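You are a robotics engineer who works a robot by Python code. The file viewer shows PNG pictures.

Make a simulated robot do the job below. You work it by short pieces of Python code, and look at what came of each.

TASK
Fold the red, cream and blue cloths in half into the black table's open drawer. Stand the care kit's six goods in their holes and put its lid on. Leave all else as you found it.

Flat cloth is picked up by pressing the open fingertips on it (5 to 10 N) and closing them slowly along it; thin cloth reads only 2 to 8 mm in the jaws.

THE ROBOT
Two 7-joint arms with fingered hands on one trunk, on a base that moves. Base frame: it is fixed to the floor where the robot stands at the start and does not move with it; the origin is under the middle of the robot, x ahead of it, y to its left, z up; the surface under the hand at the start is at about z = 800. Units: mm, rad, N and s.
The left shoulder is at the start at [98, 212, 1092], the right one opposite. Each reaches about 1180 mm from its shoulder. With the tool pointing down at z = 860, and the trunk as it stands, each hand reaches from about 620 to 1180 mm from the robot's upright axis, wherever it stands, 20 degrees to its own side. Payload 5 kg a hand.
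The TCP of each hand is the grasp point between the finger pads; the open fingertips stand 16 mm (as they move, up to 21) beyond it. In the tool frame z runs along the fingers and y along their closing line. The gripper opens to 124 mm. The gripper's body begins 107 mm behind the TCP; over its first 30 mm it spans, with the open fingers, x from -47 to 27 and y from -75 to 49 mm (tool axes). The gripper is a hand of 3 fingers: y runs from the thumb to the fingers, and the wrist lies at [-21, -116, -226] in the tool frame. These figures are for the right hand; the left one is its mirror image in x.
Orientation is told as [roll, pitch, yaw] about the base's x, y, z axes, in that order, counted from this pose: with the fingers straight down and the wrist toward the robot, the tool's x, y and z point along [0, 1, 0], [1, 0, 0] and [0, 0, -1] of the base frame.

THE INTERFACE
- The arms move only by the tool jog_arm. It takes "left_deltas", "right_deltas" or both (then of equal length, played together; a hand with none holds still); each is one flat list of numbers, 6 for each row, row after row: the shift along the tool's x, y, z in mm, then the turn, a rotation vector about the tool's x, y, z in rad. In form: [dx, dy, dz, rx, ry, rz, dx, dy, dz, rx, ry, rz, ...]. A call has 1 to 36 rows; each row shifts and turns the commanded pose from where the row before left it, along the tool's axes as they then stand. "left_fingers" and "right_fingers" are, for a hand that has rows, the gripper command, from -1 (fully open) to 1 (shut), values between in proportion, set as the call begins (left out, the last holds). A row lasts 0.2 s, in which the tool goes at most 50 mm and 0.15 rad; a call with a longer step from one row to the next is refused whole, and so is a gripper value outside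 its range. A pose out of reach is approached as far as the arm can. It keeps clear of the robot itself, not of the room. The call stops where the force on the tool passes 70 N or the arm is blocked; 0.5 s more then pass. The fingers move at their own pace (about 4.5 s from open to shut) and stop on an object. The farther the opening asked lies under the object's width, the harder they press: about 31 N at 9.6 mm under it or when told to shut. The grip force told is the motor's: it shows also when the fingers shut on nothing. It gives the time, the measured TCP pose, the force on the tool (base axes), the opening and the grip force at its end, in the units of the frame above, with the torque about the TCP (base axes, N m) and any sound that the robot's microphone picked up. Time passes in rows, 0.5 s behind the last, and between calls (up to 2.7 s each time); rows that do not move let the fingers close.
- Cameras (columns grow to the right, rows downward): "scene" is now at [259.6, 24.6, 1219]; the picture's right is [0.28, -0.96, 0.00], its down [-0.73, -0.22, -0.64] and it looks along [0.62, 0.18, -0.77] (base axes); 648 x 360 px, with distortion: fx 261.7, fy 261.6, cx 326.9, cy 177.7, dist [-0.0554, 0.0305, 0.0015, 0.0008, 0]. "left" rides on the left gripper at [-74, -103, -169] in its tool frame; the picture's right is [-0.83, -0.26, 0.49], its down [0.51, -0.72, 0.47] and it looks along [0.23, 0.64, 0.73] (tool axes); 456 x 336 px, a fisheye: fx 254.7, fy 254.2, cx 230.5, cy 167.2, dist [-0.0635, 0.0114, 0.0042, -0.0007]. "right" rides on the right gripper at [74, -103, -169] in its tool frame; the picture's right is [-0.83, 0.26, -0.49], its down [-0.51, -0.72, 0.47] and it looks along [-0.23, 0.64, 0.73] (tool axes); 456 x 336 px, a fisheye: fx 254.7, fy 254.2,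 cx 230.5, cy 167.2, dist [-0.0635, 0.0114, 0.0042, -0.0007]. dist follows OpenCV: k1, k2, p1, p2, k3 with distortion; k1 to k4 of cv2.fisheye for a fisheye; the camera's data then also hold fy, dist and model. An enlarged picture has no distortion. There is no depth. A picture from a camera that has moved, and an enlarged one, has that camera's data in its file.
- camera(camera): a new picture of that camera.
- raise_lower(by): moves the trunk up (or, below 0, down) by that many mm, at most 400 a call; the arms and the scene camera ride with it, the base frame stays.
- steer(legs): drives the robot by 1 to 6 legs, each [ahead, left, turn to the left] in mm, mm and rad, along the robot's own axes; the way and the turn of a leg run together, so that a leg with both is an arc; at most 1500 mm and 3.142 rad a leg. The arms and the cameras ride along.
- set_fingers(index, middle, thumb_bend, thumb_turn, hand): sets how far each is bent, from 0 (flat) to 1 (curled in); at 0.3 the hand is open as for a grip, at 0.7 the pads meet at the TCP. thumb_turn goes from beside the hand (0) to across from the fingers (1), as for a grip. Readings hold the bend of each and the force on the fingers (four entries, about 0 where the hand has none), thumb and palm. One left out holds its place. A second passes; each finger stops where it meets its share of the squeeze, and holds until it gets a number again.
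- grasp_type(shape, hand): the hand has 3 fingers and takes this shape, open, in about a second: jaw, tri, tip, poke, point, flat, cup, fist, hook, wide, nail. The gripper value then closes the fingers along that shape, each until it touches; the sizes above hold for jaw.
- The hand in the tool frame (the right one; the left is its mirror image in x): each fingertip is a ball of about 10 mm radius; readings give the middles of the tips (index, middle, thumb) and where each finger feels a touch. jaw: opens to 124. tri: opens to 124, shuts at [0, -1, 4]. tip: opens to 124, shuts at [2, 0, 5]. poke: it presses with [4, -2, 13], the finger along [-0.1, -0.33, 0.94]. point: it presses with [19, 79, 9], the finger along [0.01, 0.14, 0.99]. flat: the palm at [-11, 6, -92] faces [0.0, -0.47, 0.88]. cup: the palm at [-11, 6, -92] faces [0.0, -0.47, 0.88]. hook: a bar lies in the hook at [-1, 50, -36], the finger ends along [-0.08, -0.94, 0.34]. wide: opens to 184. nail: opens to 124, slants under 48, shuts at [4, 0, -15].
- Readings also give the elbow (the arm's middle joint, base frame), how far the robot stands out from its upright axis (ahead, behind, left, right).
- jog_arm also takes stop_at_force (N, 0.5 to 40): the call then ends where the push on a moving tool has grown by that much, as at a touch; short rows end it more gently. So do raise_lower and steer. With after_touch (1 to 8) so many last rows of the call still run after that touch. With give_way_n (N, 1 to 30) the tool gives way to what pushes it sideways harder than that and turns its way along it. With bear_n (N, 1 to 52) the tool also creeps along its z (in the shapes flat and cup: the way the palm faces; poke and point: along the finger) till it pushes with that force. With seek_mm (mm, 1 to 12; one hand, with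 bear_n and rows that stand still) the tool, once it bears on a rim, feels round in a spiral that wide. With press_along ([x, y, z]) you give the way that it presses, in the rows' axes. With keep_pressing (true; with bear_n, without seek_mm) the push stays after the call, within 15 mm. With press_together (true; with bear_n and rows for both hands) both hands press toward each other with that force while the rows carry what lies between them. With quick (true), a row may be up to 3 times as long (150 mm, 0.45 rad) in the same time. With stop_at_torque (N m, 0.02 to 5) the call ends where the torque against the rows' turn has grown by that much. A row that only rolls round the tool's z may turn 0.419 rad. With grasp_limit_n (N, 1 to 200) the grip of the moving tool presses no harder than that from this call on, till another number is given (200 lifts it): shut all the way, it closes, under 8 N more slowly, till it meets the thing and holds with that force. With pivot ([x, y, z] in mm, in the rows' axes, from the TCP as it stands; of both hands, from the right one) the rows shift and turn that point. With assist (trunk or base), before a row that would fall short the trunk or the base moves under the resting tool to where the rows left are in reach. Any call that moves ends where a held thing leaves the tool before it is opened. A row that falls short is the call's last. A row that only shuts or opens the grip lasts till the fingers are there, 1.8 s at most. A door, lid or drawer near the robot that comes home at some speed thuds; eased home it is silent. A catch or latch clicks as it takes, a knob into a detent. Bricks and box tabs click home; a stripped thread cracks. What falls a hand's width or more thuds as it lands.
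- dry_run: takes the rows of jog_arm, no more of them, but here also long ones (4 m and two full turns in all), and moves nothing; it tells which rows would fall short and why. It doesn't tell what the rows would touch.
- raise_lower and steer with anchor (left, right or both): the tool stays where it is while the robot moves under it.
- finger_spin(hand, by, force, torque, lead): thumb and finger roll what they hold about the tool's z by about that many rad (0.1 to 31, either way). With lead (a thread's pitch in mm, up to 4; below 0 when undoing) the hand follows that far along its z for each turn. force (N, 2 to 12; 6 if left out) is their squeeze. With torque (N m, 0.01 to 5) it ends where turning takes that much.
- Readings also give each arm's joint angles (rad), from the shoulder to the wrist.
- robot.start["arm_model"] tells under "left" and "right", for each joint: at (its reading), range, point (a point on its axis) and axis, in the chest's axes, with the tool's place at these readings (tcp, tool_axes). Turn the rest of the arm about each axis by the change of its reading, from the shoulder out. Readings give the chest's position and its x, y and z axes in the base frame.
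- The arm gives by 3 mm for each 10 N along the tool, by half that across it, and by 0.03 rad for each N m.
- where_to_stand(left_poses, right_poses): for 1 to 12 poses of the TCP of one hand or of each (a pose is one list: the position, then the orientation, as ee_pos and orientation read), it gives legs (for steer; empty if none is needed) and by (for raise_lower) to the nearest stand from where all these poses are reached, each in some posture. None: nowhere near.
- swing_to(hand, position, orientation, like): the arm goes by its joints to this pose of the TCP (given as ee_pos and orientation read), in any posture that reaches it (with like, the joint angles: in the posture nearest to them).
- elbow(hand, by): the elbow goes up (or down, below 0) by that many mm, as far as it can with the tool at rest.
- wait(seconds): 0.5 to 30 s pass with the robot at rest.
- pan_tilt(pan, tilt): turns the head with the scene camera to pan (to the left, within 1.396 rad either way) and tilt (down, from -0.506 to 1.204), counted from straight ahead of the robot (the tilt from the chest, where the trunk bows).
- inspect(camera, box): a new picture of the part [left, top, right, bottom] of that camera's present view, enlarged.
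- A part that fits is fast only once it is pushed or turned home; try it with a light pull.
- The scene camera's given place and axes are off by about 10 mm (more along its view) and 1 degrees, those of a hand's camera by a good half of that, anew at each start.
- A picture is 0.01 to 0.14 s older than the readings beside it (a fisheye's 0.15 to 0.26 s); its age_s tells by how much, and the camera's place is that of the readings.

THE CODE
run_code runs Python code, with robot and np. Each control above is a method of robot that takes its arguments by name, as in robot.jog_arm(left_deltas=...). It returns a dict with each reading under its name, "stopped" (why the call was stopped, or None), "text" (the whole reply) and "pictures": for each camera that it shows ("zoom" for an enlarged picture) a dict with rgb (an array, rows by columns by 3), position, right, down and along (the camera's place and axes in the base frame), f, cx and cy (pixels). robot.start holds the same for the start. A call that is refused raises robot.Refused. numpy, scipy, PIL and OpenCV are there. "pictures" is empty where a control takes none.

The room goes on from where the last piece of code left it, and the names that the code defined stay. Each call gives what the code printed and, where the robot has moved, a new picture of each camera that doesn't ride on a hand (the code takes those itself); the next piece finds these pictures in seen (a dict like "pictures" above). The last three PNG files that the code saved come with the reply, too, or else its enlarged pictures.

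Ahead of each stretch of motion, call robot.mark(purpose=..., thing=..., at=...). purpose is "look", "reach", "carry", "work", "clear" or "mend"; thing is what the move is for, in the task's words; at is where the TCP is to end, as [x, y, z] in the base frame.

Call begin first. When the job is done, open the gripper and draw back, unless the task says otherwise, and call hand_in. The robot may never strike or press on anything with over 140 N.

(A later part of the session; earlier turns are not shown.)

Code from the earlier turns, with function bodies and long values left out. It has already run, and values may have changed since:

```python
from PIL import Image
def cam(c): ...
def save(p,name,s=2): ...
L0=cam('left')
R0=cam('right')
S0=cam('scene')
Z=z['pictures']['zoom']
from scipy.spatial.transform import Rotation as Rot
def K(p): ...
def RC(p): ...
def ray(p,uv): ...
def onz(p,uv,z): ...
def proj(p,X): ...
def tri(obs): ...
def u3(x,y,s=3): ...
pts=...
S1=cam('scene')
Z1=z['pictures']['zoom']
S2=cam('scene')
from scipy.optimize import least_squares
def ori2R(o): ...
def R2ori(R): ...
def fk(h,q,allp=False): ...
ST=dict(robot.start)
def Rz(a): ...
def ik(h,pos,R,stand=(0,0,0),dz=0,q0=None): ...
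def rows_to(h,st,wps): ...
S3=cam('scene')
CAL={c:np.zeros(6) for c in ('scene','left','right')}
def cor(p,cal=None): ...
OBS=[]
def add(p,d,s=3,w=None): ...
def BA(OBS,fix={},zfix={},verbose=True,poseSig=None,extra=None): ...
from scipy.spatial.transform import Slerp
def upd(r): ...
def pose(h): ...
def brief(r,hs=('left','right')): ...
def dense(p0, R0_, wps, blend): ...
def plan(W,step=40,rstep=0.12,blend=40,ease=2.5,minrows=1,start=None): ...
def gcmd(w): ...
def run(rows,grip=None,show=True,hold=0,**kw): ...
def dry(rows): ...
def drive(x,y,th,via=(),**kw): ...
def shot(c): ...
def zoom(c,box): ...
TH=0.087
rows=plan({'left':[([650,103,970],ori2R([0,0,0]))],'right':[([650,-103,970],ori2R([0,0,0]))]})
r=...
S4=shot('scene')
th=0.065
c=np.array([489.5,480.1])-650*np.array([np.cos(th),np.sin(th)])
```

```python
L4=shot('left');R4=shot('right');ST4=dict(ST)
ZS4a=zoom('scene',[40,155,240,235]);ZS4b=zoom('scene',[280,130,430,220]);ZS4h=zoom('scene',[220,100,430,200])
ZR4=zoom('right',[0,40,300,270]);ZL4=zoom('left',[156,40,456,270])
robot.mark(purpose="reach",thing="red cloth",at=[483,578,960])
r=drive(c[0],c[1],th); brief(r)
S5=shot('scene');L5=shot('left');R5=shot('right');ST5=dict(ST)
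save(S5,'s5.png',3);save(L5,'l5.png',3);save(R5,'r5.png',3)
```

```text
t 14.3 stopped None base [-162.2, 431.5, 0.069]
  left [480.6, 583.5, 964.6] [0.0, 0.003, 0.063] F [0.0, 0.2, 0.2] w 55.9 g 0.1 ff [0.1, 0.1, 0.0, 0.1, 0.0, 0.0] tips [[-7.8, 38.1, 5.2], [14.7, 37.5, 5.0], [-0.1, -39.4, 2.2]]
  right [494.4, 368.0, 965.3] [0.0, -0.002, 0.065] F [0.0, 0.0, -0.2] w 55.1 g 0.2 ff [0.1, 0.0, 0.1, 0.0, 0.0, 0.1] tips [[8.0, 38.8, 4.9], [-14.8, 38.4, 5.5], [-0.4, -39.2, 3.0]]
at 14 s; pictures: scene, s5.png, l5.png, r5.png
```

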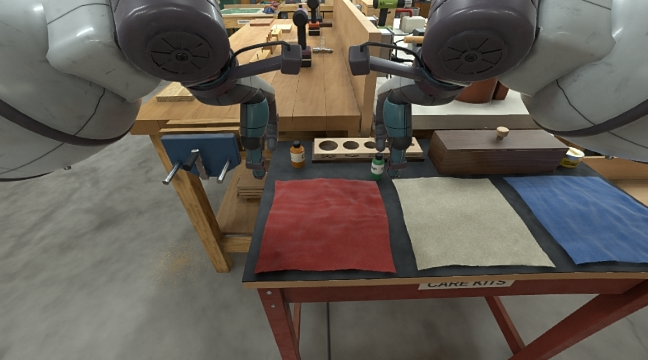

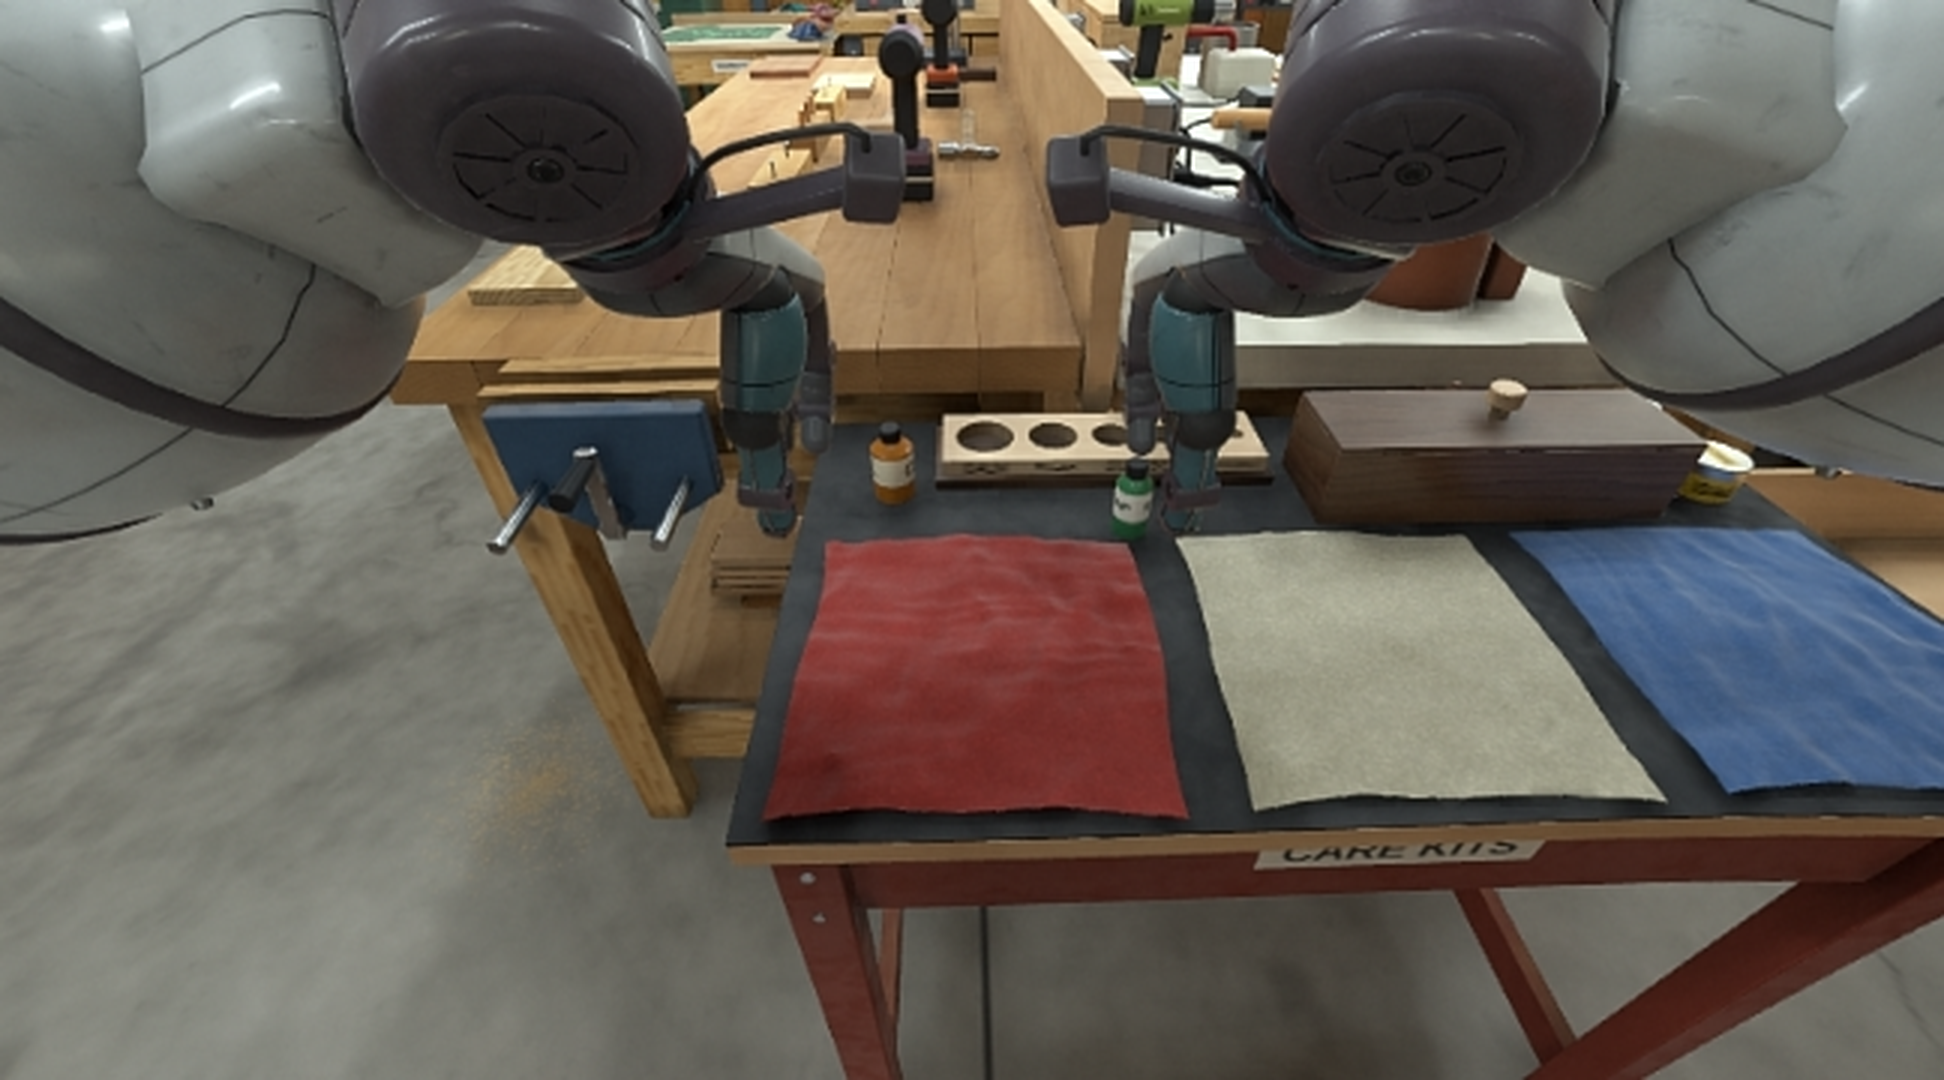

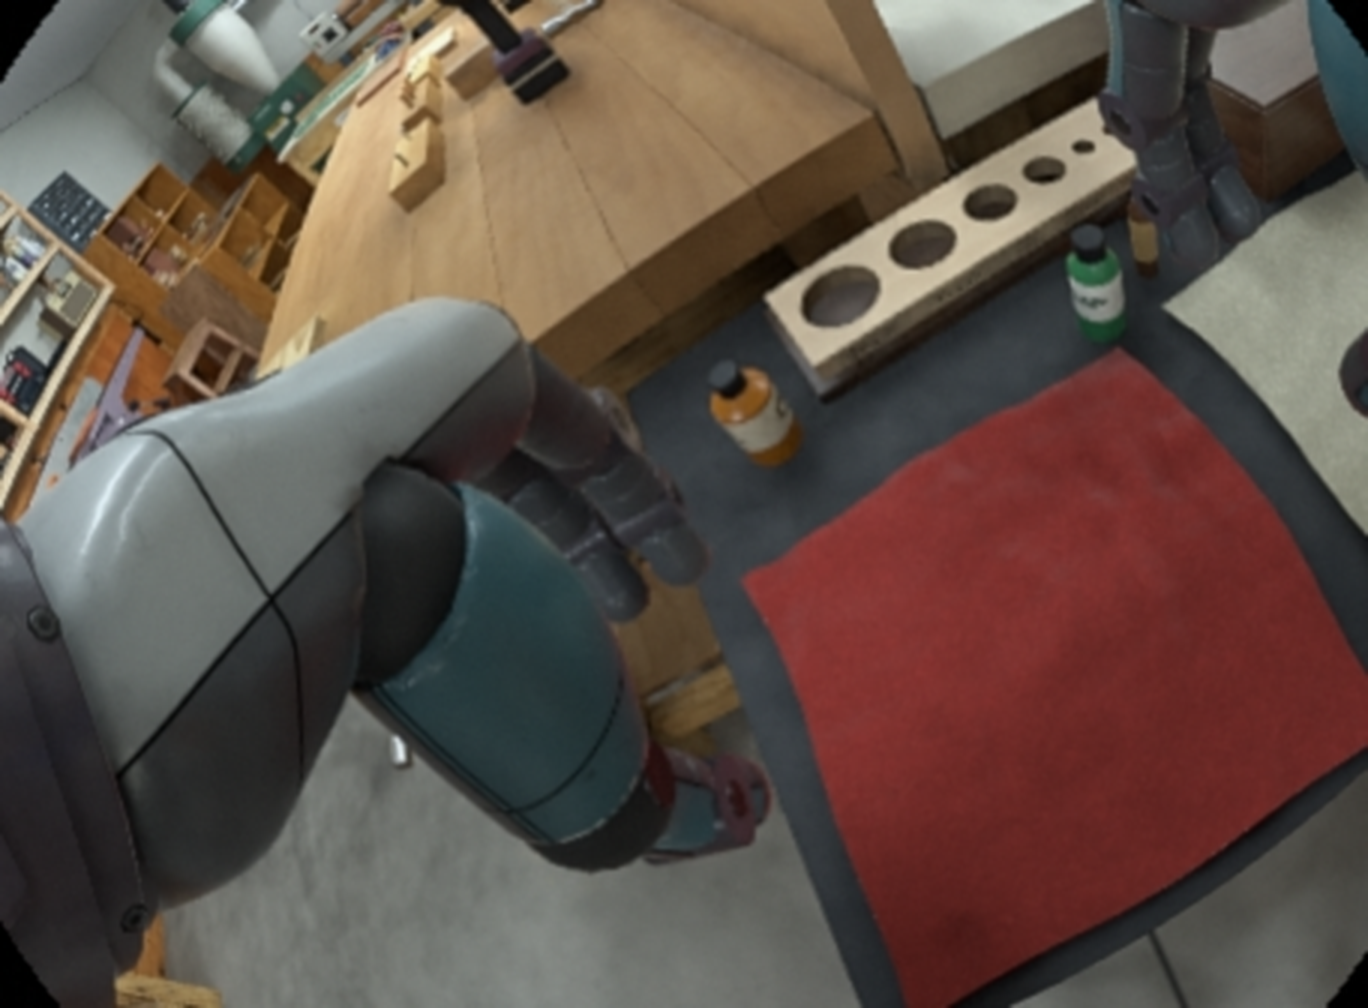

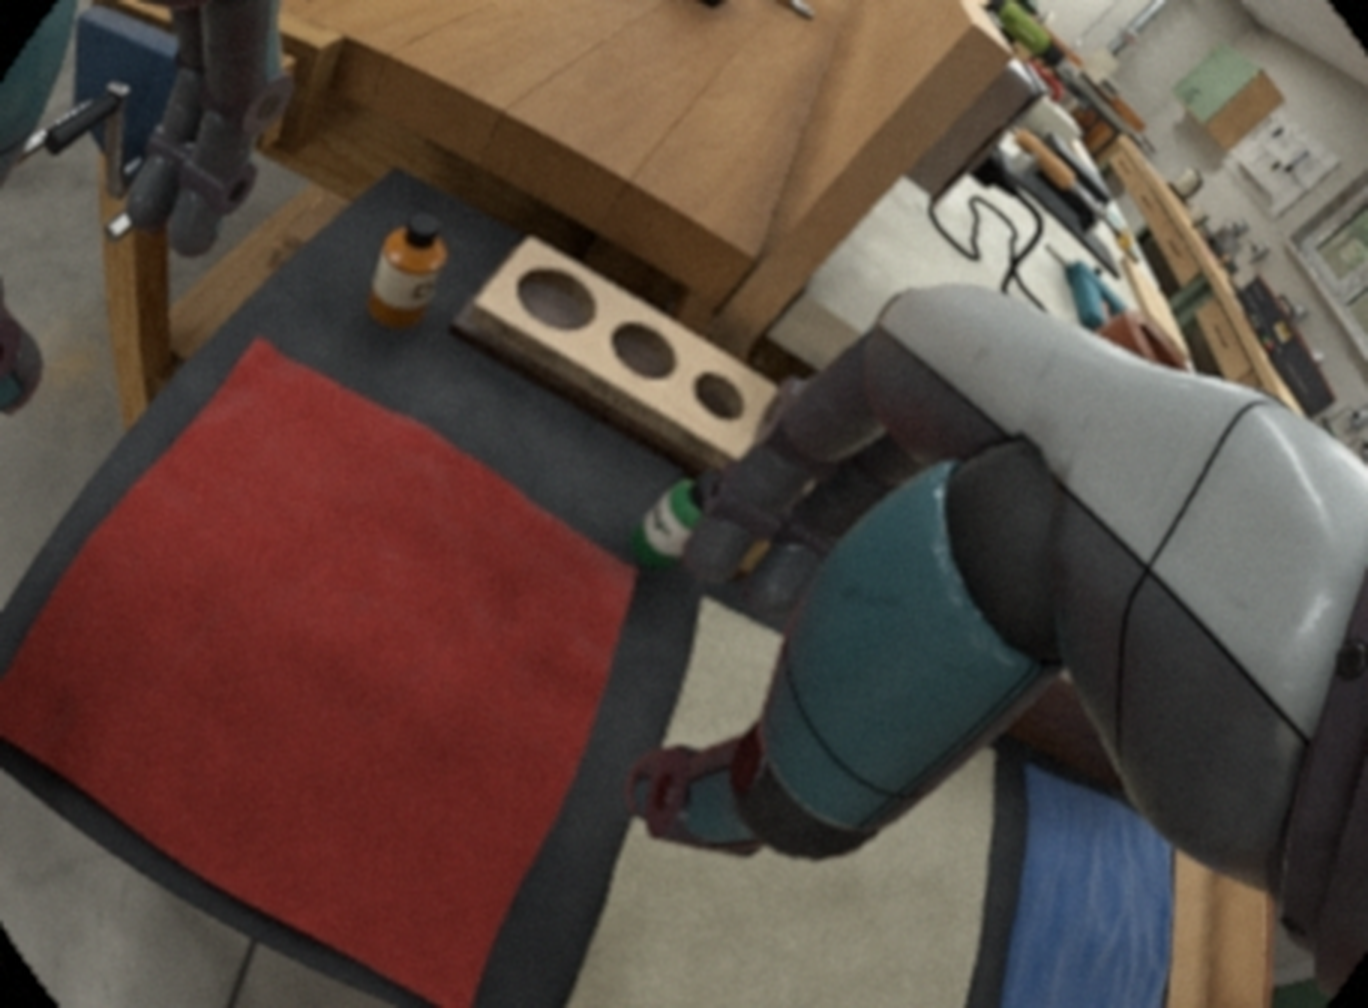

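```python
add(S4,{'tabNR':(1508,1015),'blNL':(944,1048),'blNR':(1451,1001),'blFR':(1273,630),'blFL':(934,651),'crFR':(876,658),'crFL':(516,678),'crNR':(856,1069),'redFR':(457,689),'redFL':(68,709),
 'h1':(366,551),'h2':(447,546),'h3':(518,542),'h4':(579,538),'h5':(626,535),'h6':(665,533),'lidFL':(709,486),'lidFR':(1116,464),'lidNL':(686,568),'lidNR':(1144,540),'knob':(916,481),'soap':(437,598),'oil':(179,561),'dFt':(1625,523),'wc2':(1457,386),'wc':(554,432)})
add(S5,{'tabNL':(725,845),'redNL':(763,820),'redNR':(1189,819),'redFR':(1128,544),'redFL':(826,543),'crFL':(1175,537),'crFR':(1464,535),'crNL':(1254,810),'crNR':(1668,801),'blFL':(1509,533),'blNL':(1730,793),'blFR':(1795,529),
 'h1':(985,436),'h2':(1053,435),'oil':(891,427),'soap':(1137,465),'knob':(1508,387),'lidFL':(1305,392),'lidNL':(1341,447),'lidNR':(1706,443)})
add(L5,{'redFL':(742,580),'redFR':(1118,348),'crFL':(1163,306),'h1':(840,296),'h2':(922,245),'h3':(990,202),'h4':(1044,169),'h5':(1084,147),'oil':(724,373),'soap':(1087,236),'lidNL':(1263,107)})
add(R5,{'redFL':(259,338),'redFR':(638,570),'crFL':(702,596),'h1':(556,299),'h2':(644,351),'h3':(719,396),'oil':(423,224),'blFL':(1026,764)})
PX=BA(OBS)
```

```text
cal [[-1.66  6.93 15.7  10.34 -0.12  3.2 ]
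 [-4.19 -1.78 -2.58  1.07 -2.37  1.45]
 [-2.09 -2.1   0.16  2.69 -3.51  1.99]]
balm [ 737.  -167.3  836.8] [0.5, 0.8, 0.5, 0.1]
blFL [658.3  36.2 799. ] [0.8, 0.4, 0.7, 0.5, 0.2, 0.4, 0.1, 0.3]
blFR [ 677.3 -211.7  799.9] [0.2, 0.4, 0.5, 0.2, 0.2, 0.5]
blNL [406.8  20.2 803.2] [0.1, 0.3, 0.3, 0.2, 0.2]
blNR [ 425.1 -226.6  805.3] [0.2, 0.4, 0.3, 0.5]
crFL [631.4 325.7 800.9] [0.3, 0.8, 0.2, 0.6, 0.2, 0.2, 0.4]
crFR [651.8  77.1 799.7] [0.2, 0.1, 0.3, 0.3, 0.6, 0.1, 0.0]
crNL [380.2 309.5 800.1] [0.2, 0.3, 0.1]
crNR [398.2  60.2 803. ] [0.1, 0.3, 0.5, 0.4, 0.2]
cray2 [824.4  33.6 853.7] [0.1, 0.0]
dFb [ 786.  -558.5  724.9] [0.2, 0.2]
dFt [ 848.7 -613.   761. ] [0.6, 1.0, 0.6, 1.7]
dNt [ 521.8 -649.8  761.5] [0.1, 0.1]
filler [ 825.9 -145.5  838. ] [0.3, 0.5, 0.8, 0.3]
h1 [743.1 492.2 822.6] [0.3, 0.2, 0.3, 0.3, 0.2]
h2 [748.1 428.6 823.1] [0.2, 0.1, 0.2, 0.3, 0.5, 0.2]
h3 [753.7 372.9 822.9] [0.0, 0.1, 0.1, 0.2, 0.0, 0.1]
h4 [758.  325.  823.3] [0.3, 0.3, 0.4, 0.1, 0.1]
h5 [761.1 287.6 823.1] [0.2, 0.3, 0.5, 0.1, 0.3]
h6 [765.4 257.4 822.2] [0.2, 0.3, 0.2, 0.4, 0.2]
knob [725.3  48.  900.9] [0.3, 0.1, 0.4, 0.5, 0.4, 0.1, 0.6]
lidFL [757.8 207.  873. ] [0.6, 0.3, 0.4, 0.7, 1.0, 0.6, 1.2]
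lidFR [ 784.7 -101.7  874. ] [0.9, 0.3, 0.9, 0.4, 0.2]
lidNL [664.8 197.9 873.5] [0.5, 0.5, 0.2, 0.9, 0.3, 0.5, 0.4]
lidNR [ 694.1 -110.7  873.4] [0.3, 1.3, 0.4, 1.4, 0.7, 0.8]
oil [687.4 570.2 863.7] [0.6, 0.7, 0.2, 0.7]
redFL [606.2 615.2 801.4] [0.1, 0.4, 0.3, 0.5, 0.2, 0.8, 0.4]
redFR [623.6 365.7 798.7] [0.3, 0.4, 0.2, 0.2, 0.4, 0.4, 0.5]
redNL [354.1 597.2 802.6] [0.2, 0.4, 0.0]
redNR [372.3 348.9 800.3] [0.1, 0.1, 0.1]
soap [646.4 363.3 864.6] [0.5, 0.4, 0.4, 0.3, 0.9, 0.3]
stain [ 353.5 -977.1  -29.1] [0.4, 0.5]
tabFR [ 881.1 -215.8  793.5] [0.4, 0.5, 0.4]
tabNL [342.  618.3 793.1] [0.1, 0.1, 0.0]
tabNR [ 420.8 -254.4  799.4] [0.3, 0.2, 0.6, 0.3]
wc [841.5 364.8 870.7] [1.5, 1.0, 0.2, 0.0]
wc2 [ 915.7 -436.1  871.8] [0.2, 0.8, 0.1, 0.2]
at 14 s; pictures: none, as the robot has not moved
```

```python
def pinch_poses(ctr,yaw,z,d=98,pitch=-0.03):
    e=np.array([-np.sin(yaw),np.cos(yaw),0]); R=ori2R([0,pitch,yaw]); c=np.array([ctr[0],ctr[1],z])
    return {'left':(c+d*e,R),'right':(c-d*e,R)}
ctr=(489.3,481.5);yaw=0.071
P=pinch_poses(ctr,yaw,821)
robot.mark(purpose="reach",thing="red cloth",at=[float(x) for x in P['left'][0]-[0,0,8]])
r=run(plan({h:[P[h]] for h in P},step=30,ease=3))
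Z6=np.zeros((6,6))
r=run({'left':Z6,'right':Z6},bear_n=7)
L6=shot('left');R6=shot('right');Zs=zoom('scene',[235,150,415,290]); save(L6,'l.png',2);save(R6,'r.png',2);save(Zs,'z.png',2)
```

```text
t 16.4 stopped None base [-162.2, 431.7, 0.069]
  left [482.6, 579.6, 820.8] [0.004, -0.031, 0.072] F [-0.1, 0.2, 0.1] w 55.9 g 0.2 ff [0.0, 0.0, 0.0, 0.0, 0.0, 0.1] tips [[-7.8, 38.1, 5.2], [14.7, 37.5, 5.0], [-0.1, -39.4, 2.2]]
  right [496.2, 383.7, 820.9] [-0.002, -0.028, 0.07] F [0.2, 0.0, -0.2] w 55.1 g 0.1 ff [0.1, 0.1, 0.0, 0.0, 0.1, 0.1] tips [[8.0, 38.8, 4.9], [-14.8, 38.4, 5.5], [-0.4, -39.2, 3.0]]
  > left joints allow a turn about the tool's z of: [4.363, -1.571]
  > right joints allow a turn about the tool's z of: [1.571, -4.363]
t 18.1 stopped None base [-162.2, 431.7, 0.069]
  left [482.4, 579.0, 814.4] [0.002, -0.026, 0.07] F [-0.8, 0.2, 8.2] w 55.5 g 0.1 ff [0.0, 0.0, 0.0, 0.0, 1.7, 0.1] tips [[-7.8, 38.1, 5.2], [14.7, 37.5, 5.0], [-0.4, -39.5, 4.0]]
  right [496.1, 383.7, 817.2] [0.0, -0.021, 0.07] F [0.7, -0.4, 7.0] w 54.8 g 0.0 ff [0.0, 0.0, 0.0, 0.0, 0.1, 0.0] tips [[8.0, 38.8, 4.9], [-14.8, 38.4, 5.5], [0.5, -38.3, 4.8]]
  > left joints allow a turn about the tool's z of: [4.363, -1.571]
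  > right joints allow a turn about the tool's z of: [1.571, -4.363]
at 18 s; pictures: scene, l.png, r.png, z.png
```

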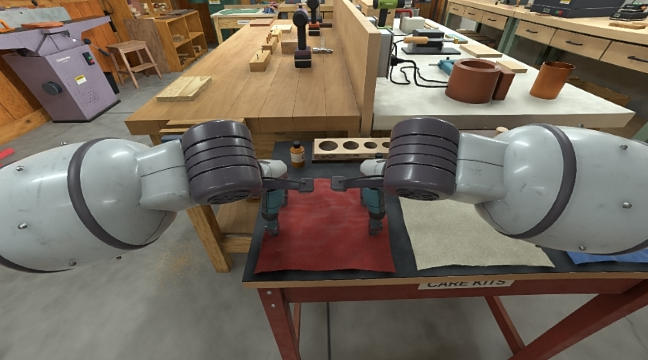

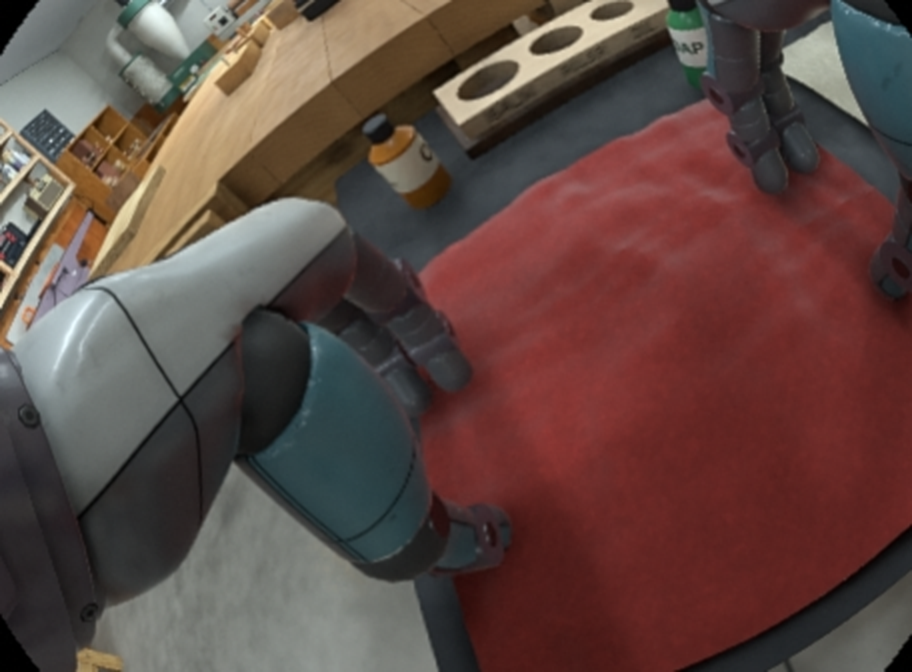

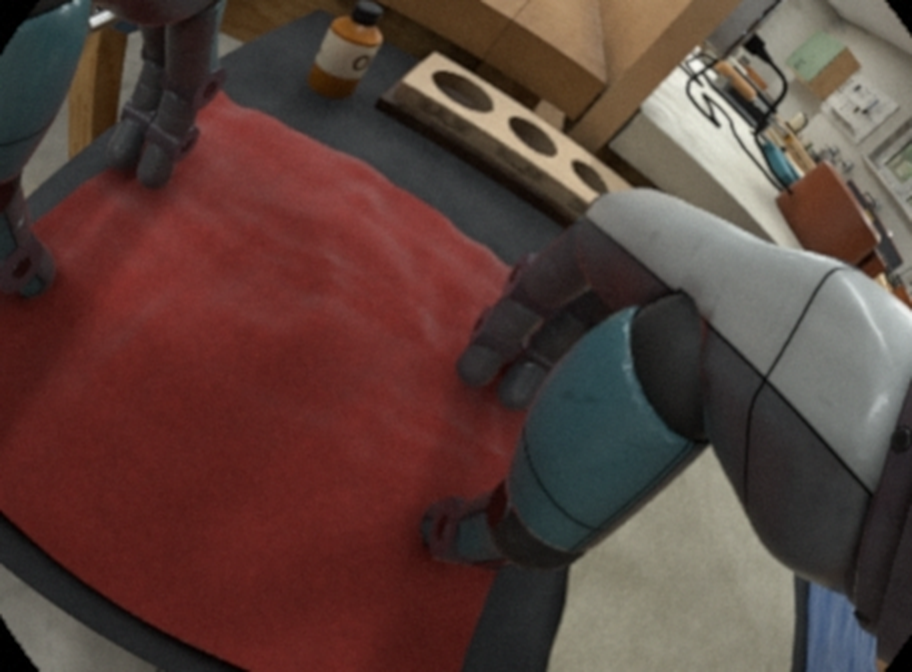

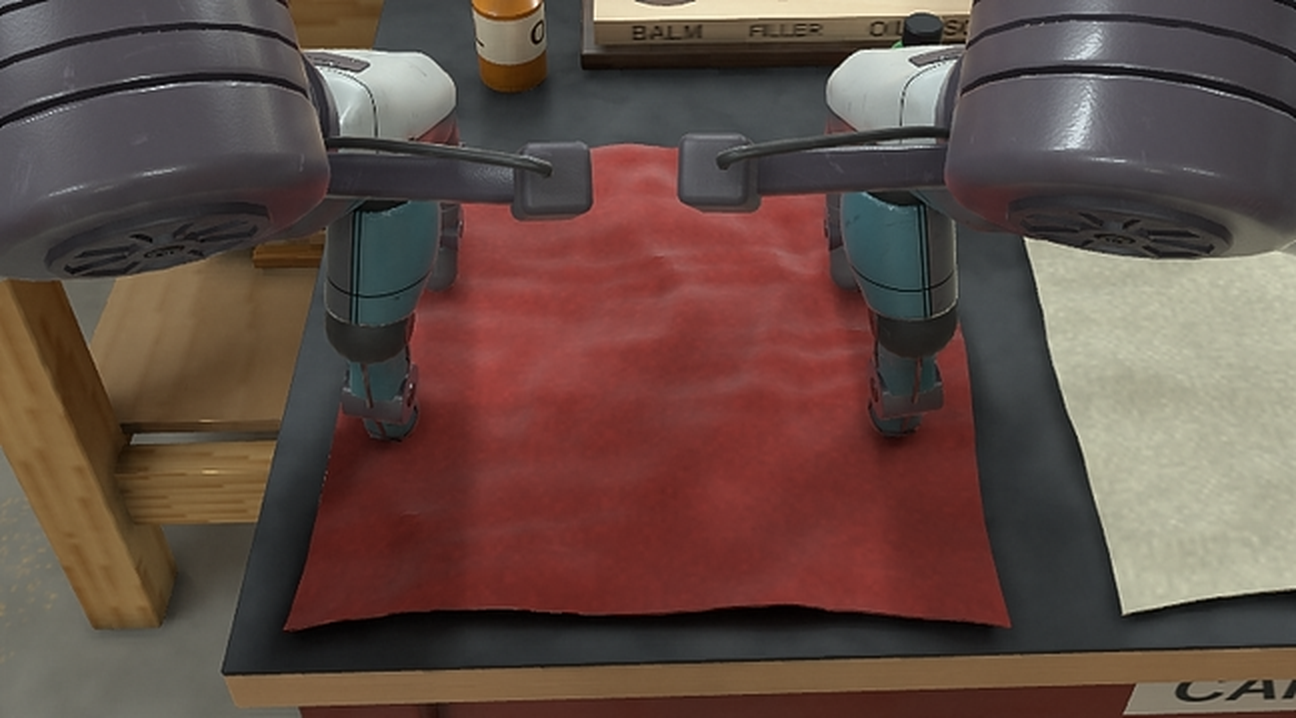

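```python
print(r['text'])
a=zoom('left',[150,120,300,300]);b=zoom('right',[170,130,320,310]);c_=zoom('left',[336,30,456,160]);d_=zoom('right',[0,30,120,160])
def tile(ps,name,H=600):
    ims=[Image.fromarray(p['rgb'] if isinstance(p,dict) else p) for p in ps]; ims=[i.resize((int(i.width*H/i.height),H),Image.LANCZOS) for i in ims]
    o=Image.new('RGB',(sum(i.width for i in ims),H));x=0
    for i in ims: o.paste(i,(x,0));x+=i.width
    o.save(name)
tile([a,b],'a.png');tile([c_,d_],'b.png')
```

```text
clock: 18.1
left_ee_pos: [482.4, 579.0, 814.4]
left_orientation: [0.002, -0.026, 0.07]
left_ft_force: [-0.8, 0.2, 8.2]
left_mean force: [-0.23, 0.06, 4.46]
left_ft_torque: [-0.07, 0.35, -0.01]
left_gripper_width: 55.5
left_grip_force: 0.1
left_shape: jaw
left_bend: [0.52, 0.52, 0.53, 1.0]
left_finger forces: [0.0, 0.0, 0.0, 0.0, 1.7, 0.1]
left_fingertips: [[-7.8, 38.1, 5.2], [14.7, 37.5, 5.0], [-0.4, -39.5, 4.0]]
left_touch: [-, -, [-5.4, -43.4, 16.1]]
left_joint angles: [1.744, 0.834, -1.208, 2.293, 0.696, -1.623, 1.297]
left_elbow: [217.9, 1002.0, 952.0]
right_ee_pos: [496.1, 383.7, 817.2]
right_orientation: [0.0, -0.021, 0.07]
right_ft_force: [0.7, -0.4, 7.0]
right_mean force: [0.29, -0.09, 5.2]
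right_ft_torque: [0.0, 0.3, 0.02]
right_gripper_width: 54.8
right_grip_force: 0.0
right_shape: jaw
right_bend: [0.52, 0.52, 0.53, 1.0]
right_finger forces: [0.0, 0.0, 0.0, 0.0, 0.1, 0.0]
right_fingertips: [[8.0, 38.8, 4.9], [-14.8, 38.4, 5.5], [0.5, -38.3, 4.8]]
right_joint angles: [1.874, 0.833, -1.346, 2.285, 0.74, -1.574, 1.368]
right_elbow: [304.0, -80.0, 990.2]
left joints allow a turn about the tool's z of: [4.363, -1.571]
right joints allow a turn about the tool's z of: [1.571, -4.363]
trunk travel left (down, up): [-281.0, 283.0]
robot x, y, heading: [-162.2, 431.7, 0.069]
stands out: [740.0, 300.0, 630.0, 620.0]
chest position: [-80.5, 438.0, 1104.1]
chest axes: [[0.8092, 0.0532, -0.5851], [-0.0655, 0.9979, 0.0001], [0.5839, 0.0383, 0.8109]]
head pan, tilt: [0.002, 0.7]
at 18 s; pictures: a.png, b.png
```

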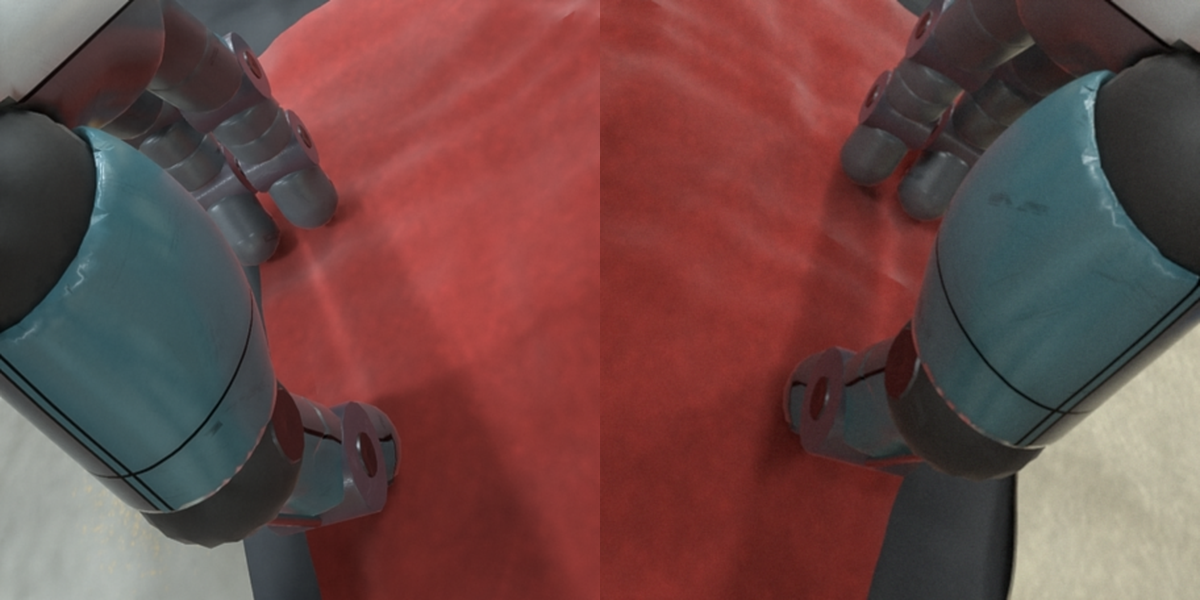

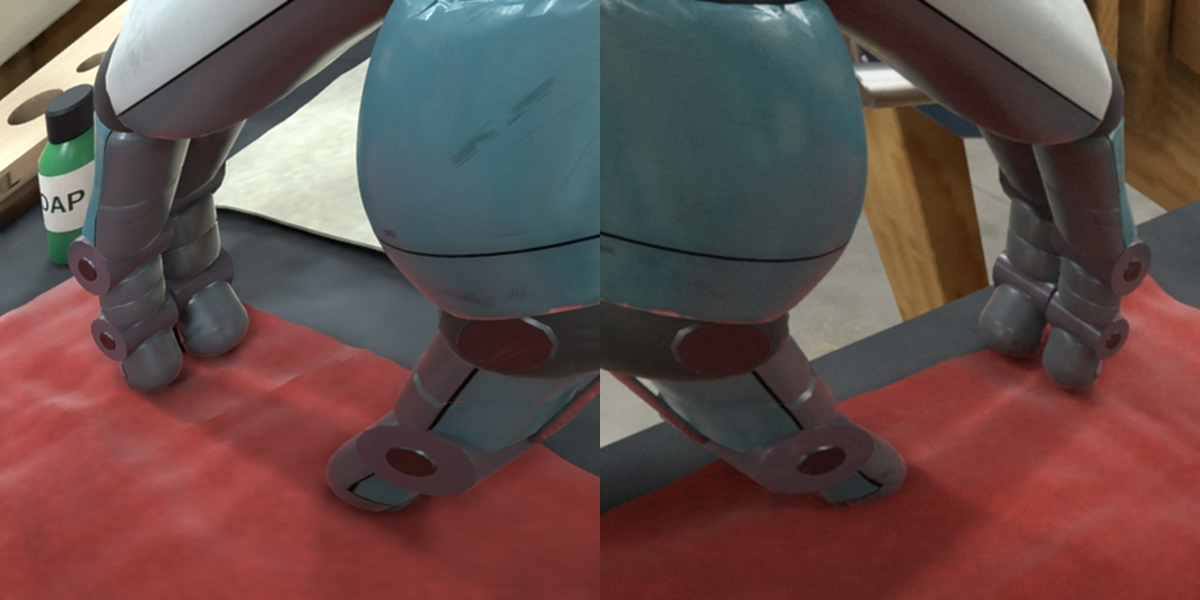

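```python
def tq(r):
    for h in ('left','right'): print(h,'T',r[h+'_ft_torque'],'F',r[h+'_ft_force'],'touch',r.get(h+'_touch'))
robot.mark(purpose="reach",thing="red cloth",at=[482,579,814])
rw=np.zeros((6,6)); rw[:3,3]=0.04/3; rw[:3,2]=0.04*42/3; rw[:3,1]=0.04*16/3
r=run({'left':rw,'right':rw},bear_n=7); tq(r)
```

```text
t 19.8 stopped None base [-162.2, 431.7, 0.069]
  left [483.4, 578.6, 813.0] [0.002, 0.004, 0.068] F [-0.8, -0.7, 8.3] w 56.2 g 0.1 ff [0.0, 0.0, 0.0, 0.0, 0.3, 0.1] tips [[-8.6, 37.2, 4.5], [16.5, 37.7, 4.8], [-0.4, -39.5, 4.0]]
  right [497.4, 383.4, 816.1] [0.002, 0.004, 0.067] F [0.1, 1.1, 7.4] w 56.6 g 0.1 ff [2.9, 0.0, 0.1, 0.0, 0.1, 0.0] tips [[8.0, 38.8, 4.9], [-14.8, 38.4, 5.5], [0.0, -39.8, 4.3]]
  > left joints allow a turn about the tool's z of: [4.189, -1.571]
  > right joints allow a turn about the tool's z of: [1.571, -4.189]
left T [0.02, 0.05, -0.05] F [-0.8, -0.7, 8.3] touch None
right T [0.02, -0.17, 0.02] F [0.1, 1.1, 7.4] touch [[13.2, 39.2, 16.5], None, None]
at 20 s; pictures: scene
```

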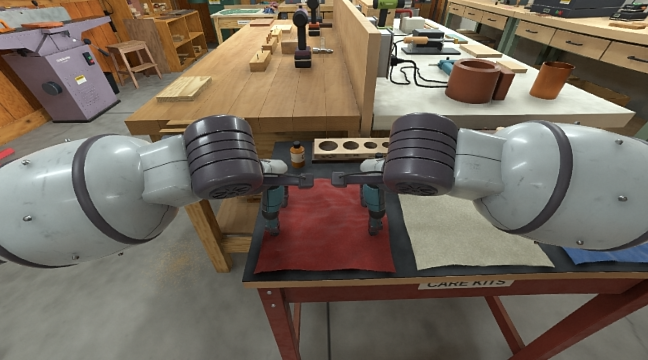

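```python
robot.mark(purpose="work",thing="red cloth",at=[483,579,813])
Z11=np.zeros((11,6))
r=run({'left':Z11,'right':Z11},grip={'left':1,'right':1},bear_n=7); tq(r)
L6=shot('left');R6=shot('right');Zs=zoom('scene',[235,150,415,290]); tile([L6,R6],'a.png',672);save(Zs,'z.png',2)
```

```text
t 26.7 stopped None base [-162.2, 431.7, 0.069]
  left [482.0, 578.1, 812.1] [-0.002, 0.007, 0.068] F [-2.8, -2.8, 6.5] w 4.4 g 30.6 ff [0.0, 0.0, 0.0, 0.0, 0.0, 0.1] tips [[-7.5, -1.1, 3.0], [14.0, 7.6, 1.6], [0.4, -12.6, 1.3]]
  right [496.7, 384.3, 814.5] [0.003, 0.009, 0.068] F [0.1, 1.4, 7.6] w 0.4 g 30.7 ff [0.0, 0.0, 0.0, 0.0, 0.0, 0.1] tips [[9.1, -0.5, 3.2], [-15.7, 23.3, 3.8], [-6.2, 10.7, -2.9]]
  > left joints allow a turn about the tool's z of: [4.189, -1.571]
  > right joints allow a turn about the tool's z of: [1.571, -4.189]
left T [-0.11, 0.02, -0.01] F [-2.8, -2.8, 6.5] touch None
right T [0.08, -0.02, 0.01] F [0.1, 1.4, 7.6] touch None
at 27 s; pictures: scene, a.png, z.png
```

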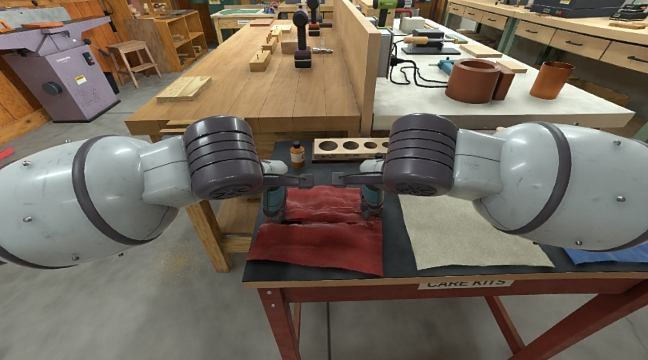

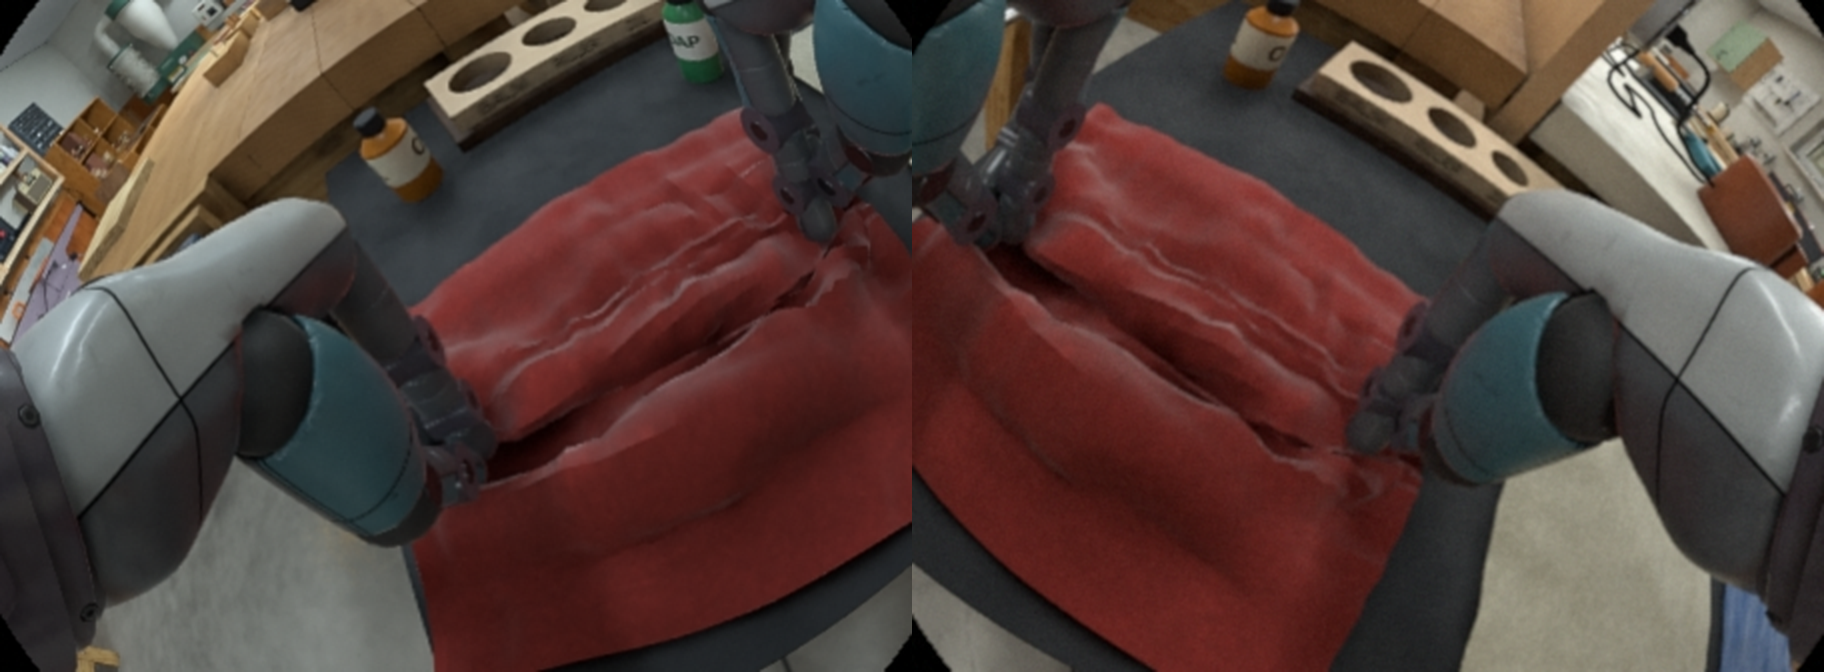

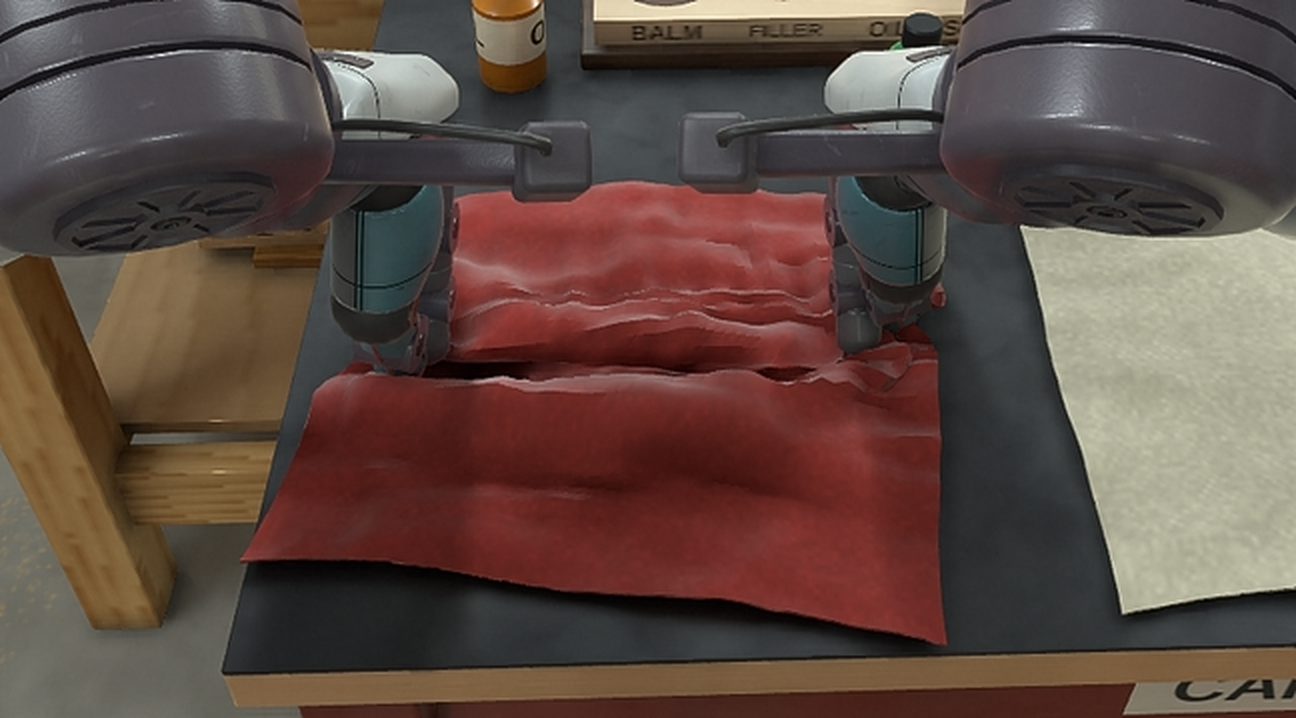

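```python
def uz(x,y,s): return ((x+.5)/s-.5,(y+.5)/s-.5)
print('NL',onz(cor(Zs),uz(241,563,2),800),'NR',onz(cor(Zs),uz(946,645,2),800))
print('FL',onz(cor(R6),uz(1099-912,103,2),800),'farmid',onz(cor(Zs),uz(640,181,2),800),'far near right',onz(cor(R6),uz(1425-912,300,2),800),onz(cor(L6),uz(740,110,2),800))
a=zoom('left',[170,140,300,280]);b=zoom('right',[170,140,300,280]);c_=zoom('left',[356,50,456,170]);d_=zoom('right',[0,50,100,170])
tile([a,b],'a.png');tile([c_,d_],'b.png')
tile([zoom('scene',[250,195,305,240]),zoom('scene',[340,185,395,230])],'c.png')
```

```text
NL [380.01 621.66 800.  ] NR [363.94 371.65 800.  ]
FL [581.8  612.88 800.  ] farmid [597.57 494.06 800.  ] far near right [595.2  390.01 800.  ] [591.73 370.79 800.  ]
at 27 s; pictures: a.png, b.png
```

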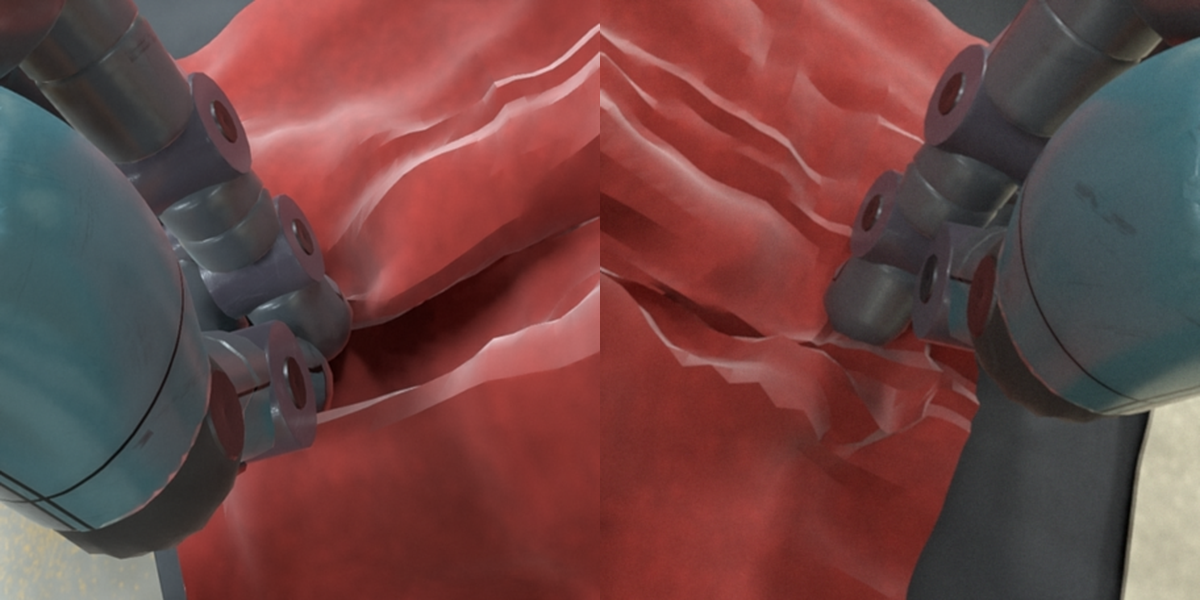

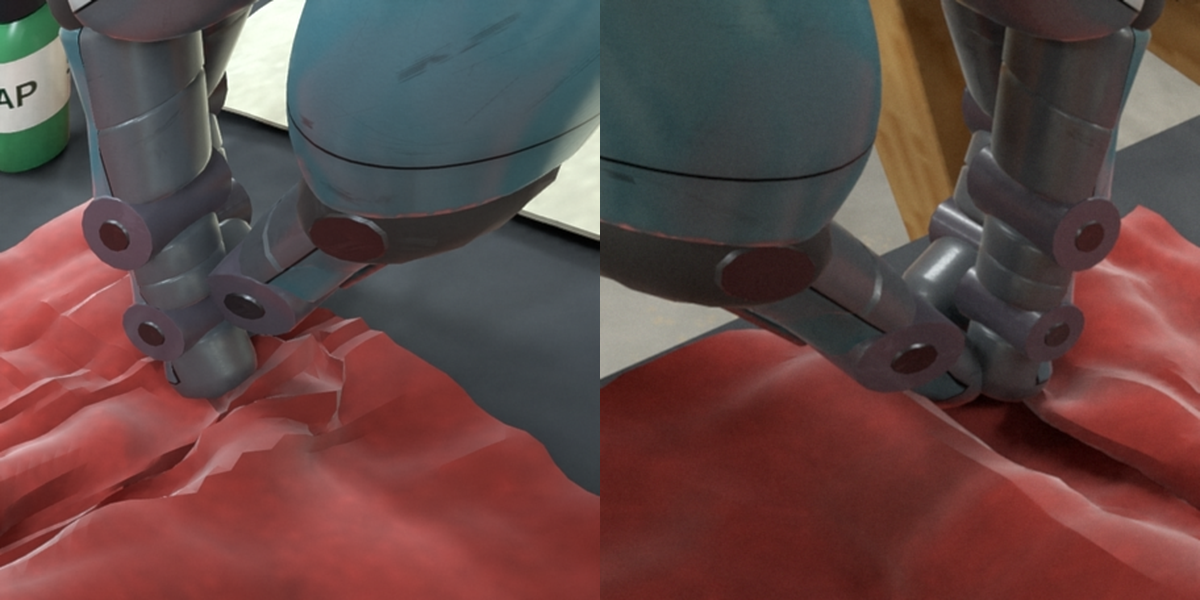

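```python
robot.mark(purpose="work",thing="red cloth",at=[482,578,858])
W={h:[(pose(h)[0]+[0,0,45],pose(h)[1])] for h in ('left','right')}
r=run(plan(W,step=10,ease=2)); tq(r)
L6=shot('left');R6=shot('right');Zs=zoom('scene',[235,150,415,290]); tile([L6,R6],'a.png',672);save(Zs,'z.png',2)
```

```text
t 27.8 stopped stopped in row 5 (right hand): the held thing left the tool; the commanded pose is now the measured one base [-162.2, 431.7, 0.069]
  left [483.6, 579.6, 836.3] [0.0, 0.007, 0.07] F [0.0, 0.2, 0.2] w 0.7 g 0.1 ff [0.0, 0.0, 0.0, 0.0, 0.1, 0.0] tips [[-8.4, 2.5, 5.2], [15.8, 13.8, 4.5], [1.5, -13.8, 2.7]]
  right [497.5, 383.5, 837.8] [0.0, 0.012, 0.068] F [0.0, 0.0, -0.3] w 0.0 g 30.5 ff [0.0, 0.0, 0.0, 0.0, 0.1, 0.1] tips [[9.2, -1.4, 2.9], [-15.7, 23.3, 3.8], [-6.4, 10.3, -2.0]]
  > left joints allow a turn about the tool's z of: [4.189, -1.571]
  > right joints allow a turn about the tool's z of: [1.571, -4.189]
  > stopped in row 5 (right hand): the held thing left the tool; the commanded pose is now the measured one
left T [-0.04, 0.01, -0.02] F [0.0, 0.2, 0.2] touch None
right T [0.0, -0.01, 0.0] F [0.0, 0.0, -0.3] touch None
at 28 s; pictures: scene, a.png, z.png
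```

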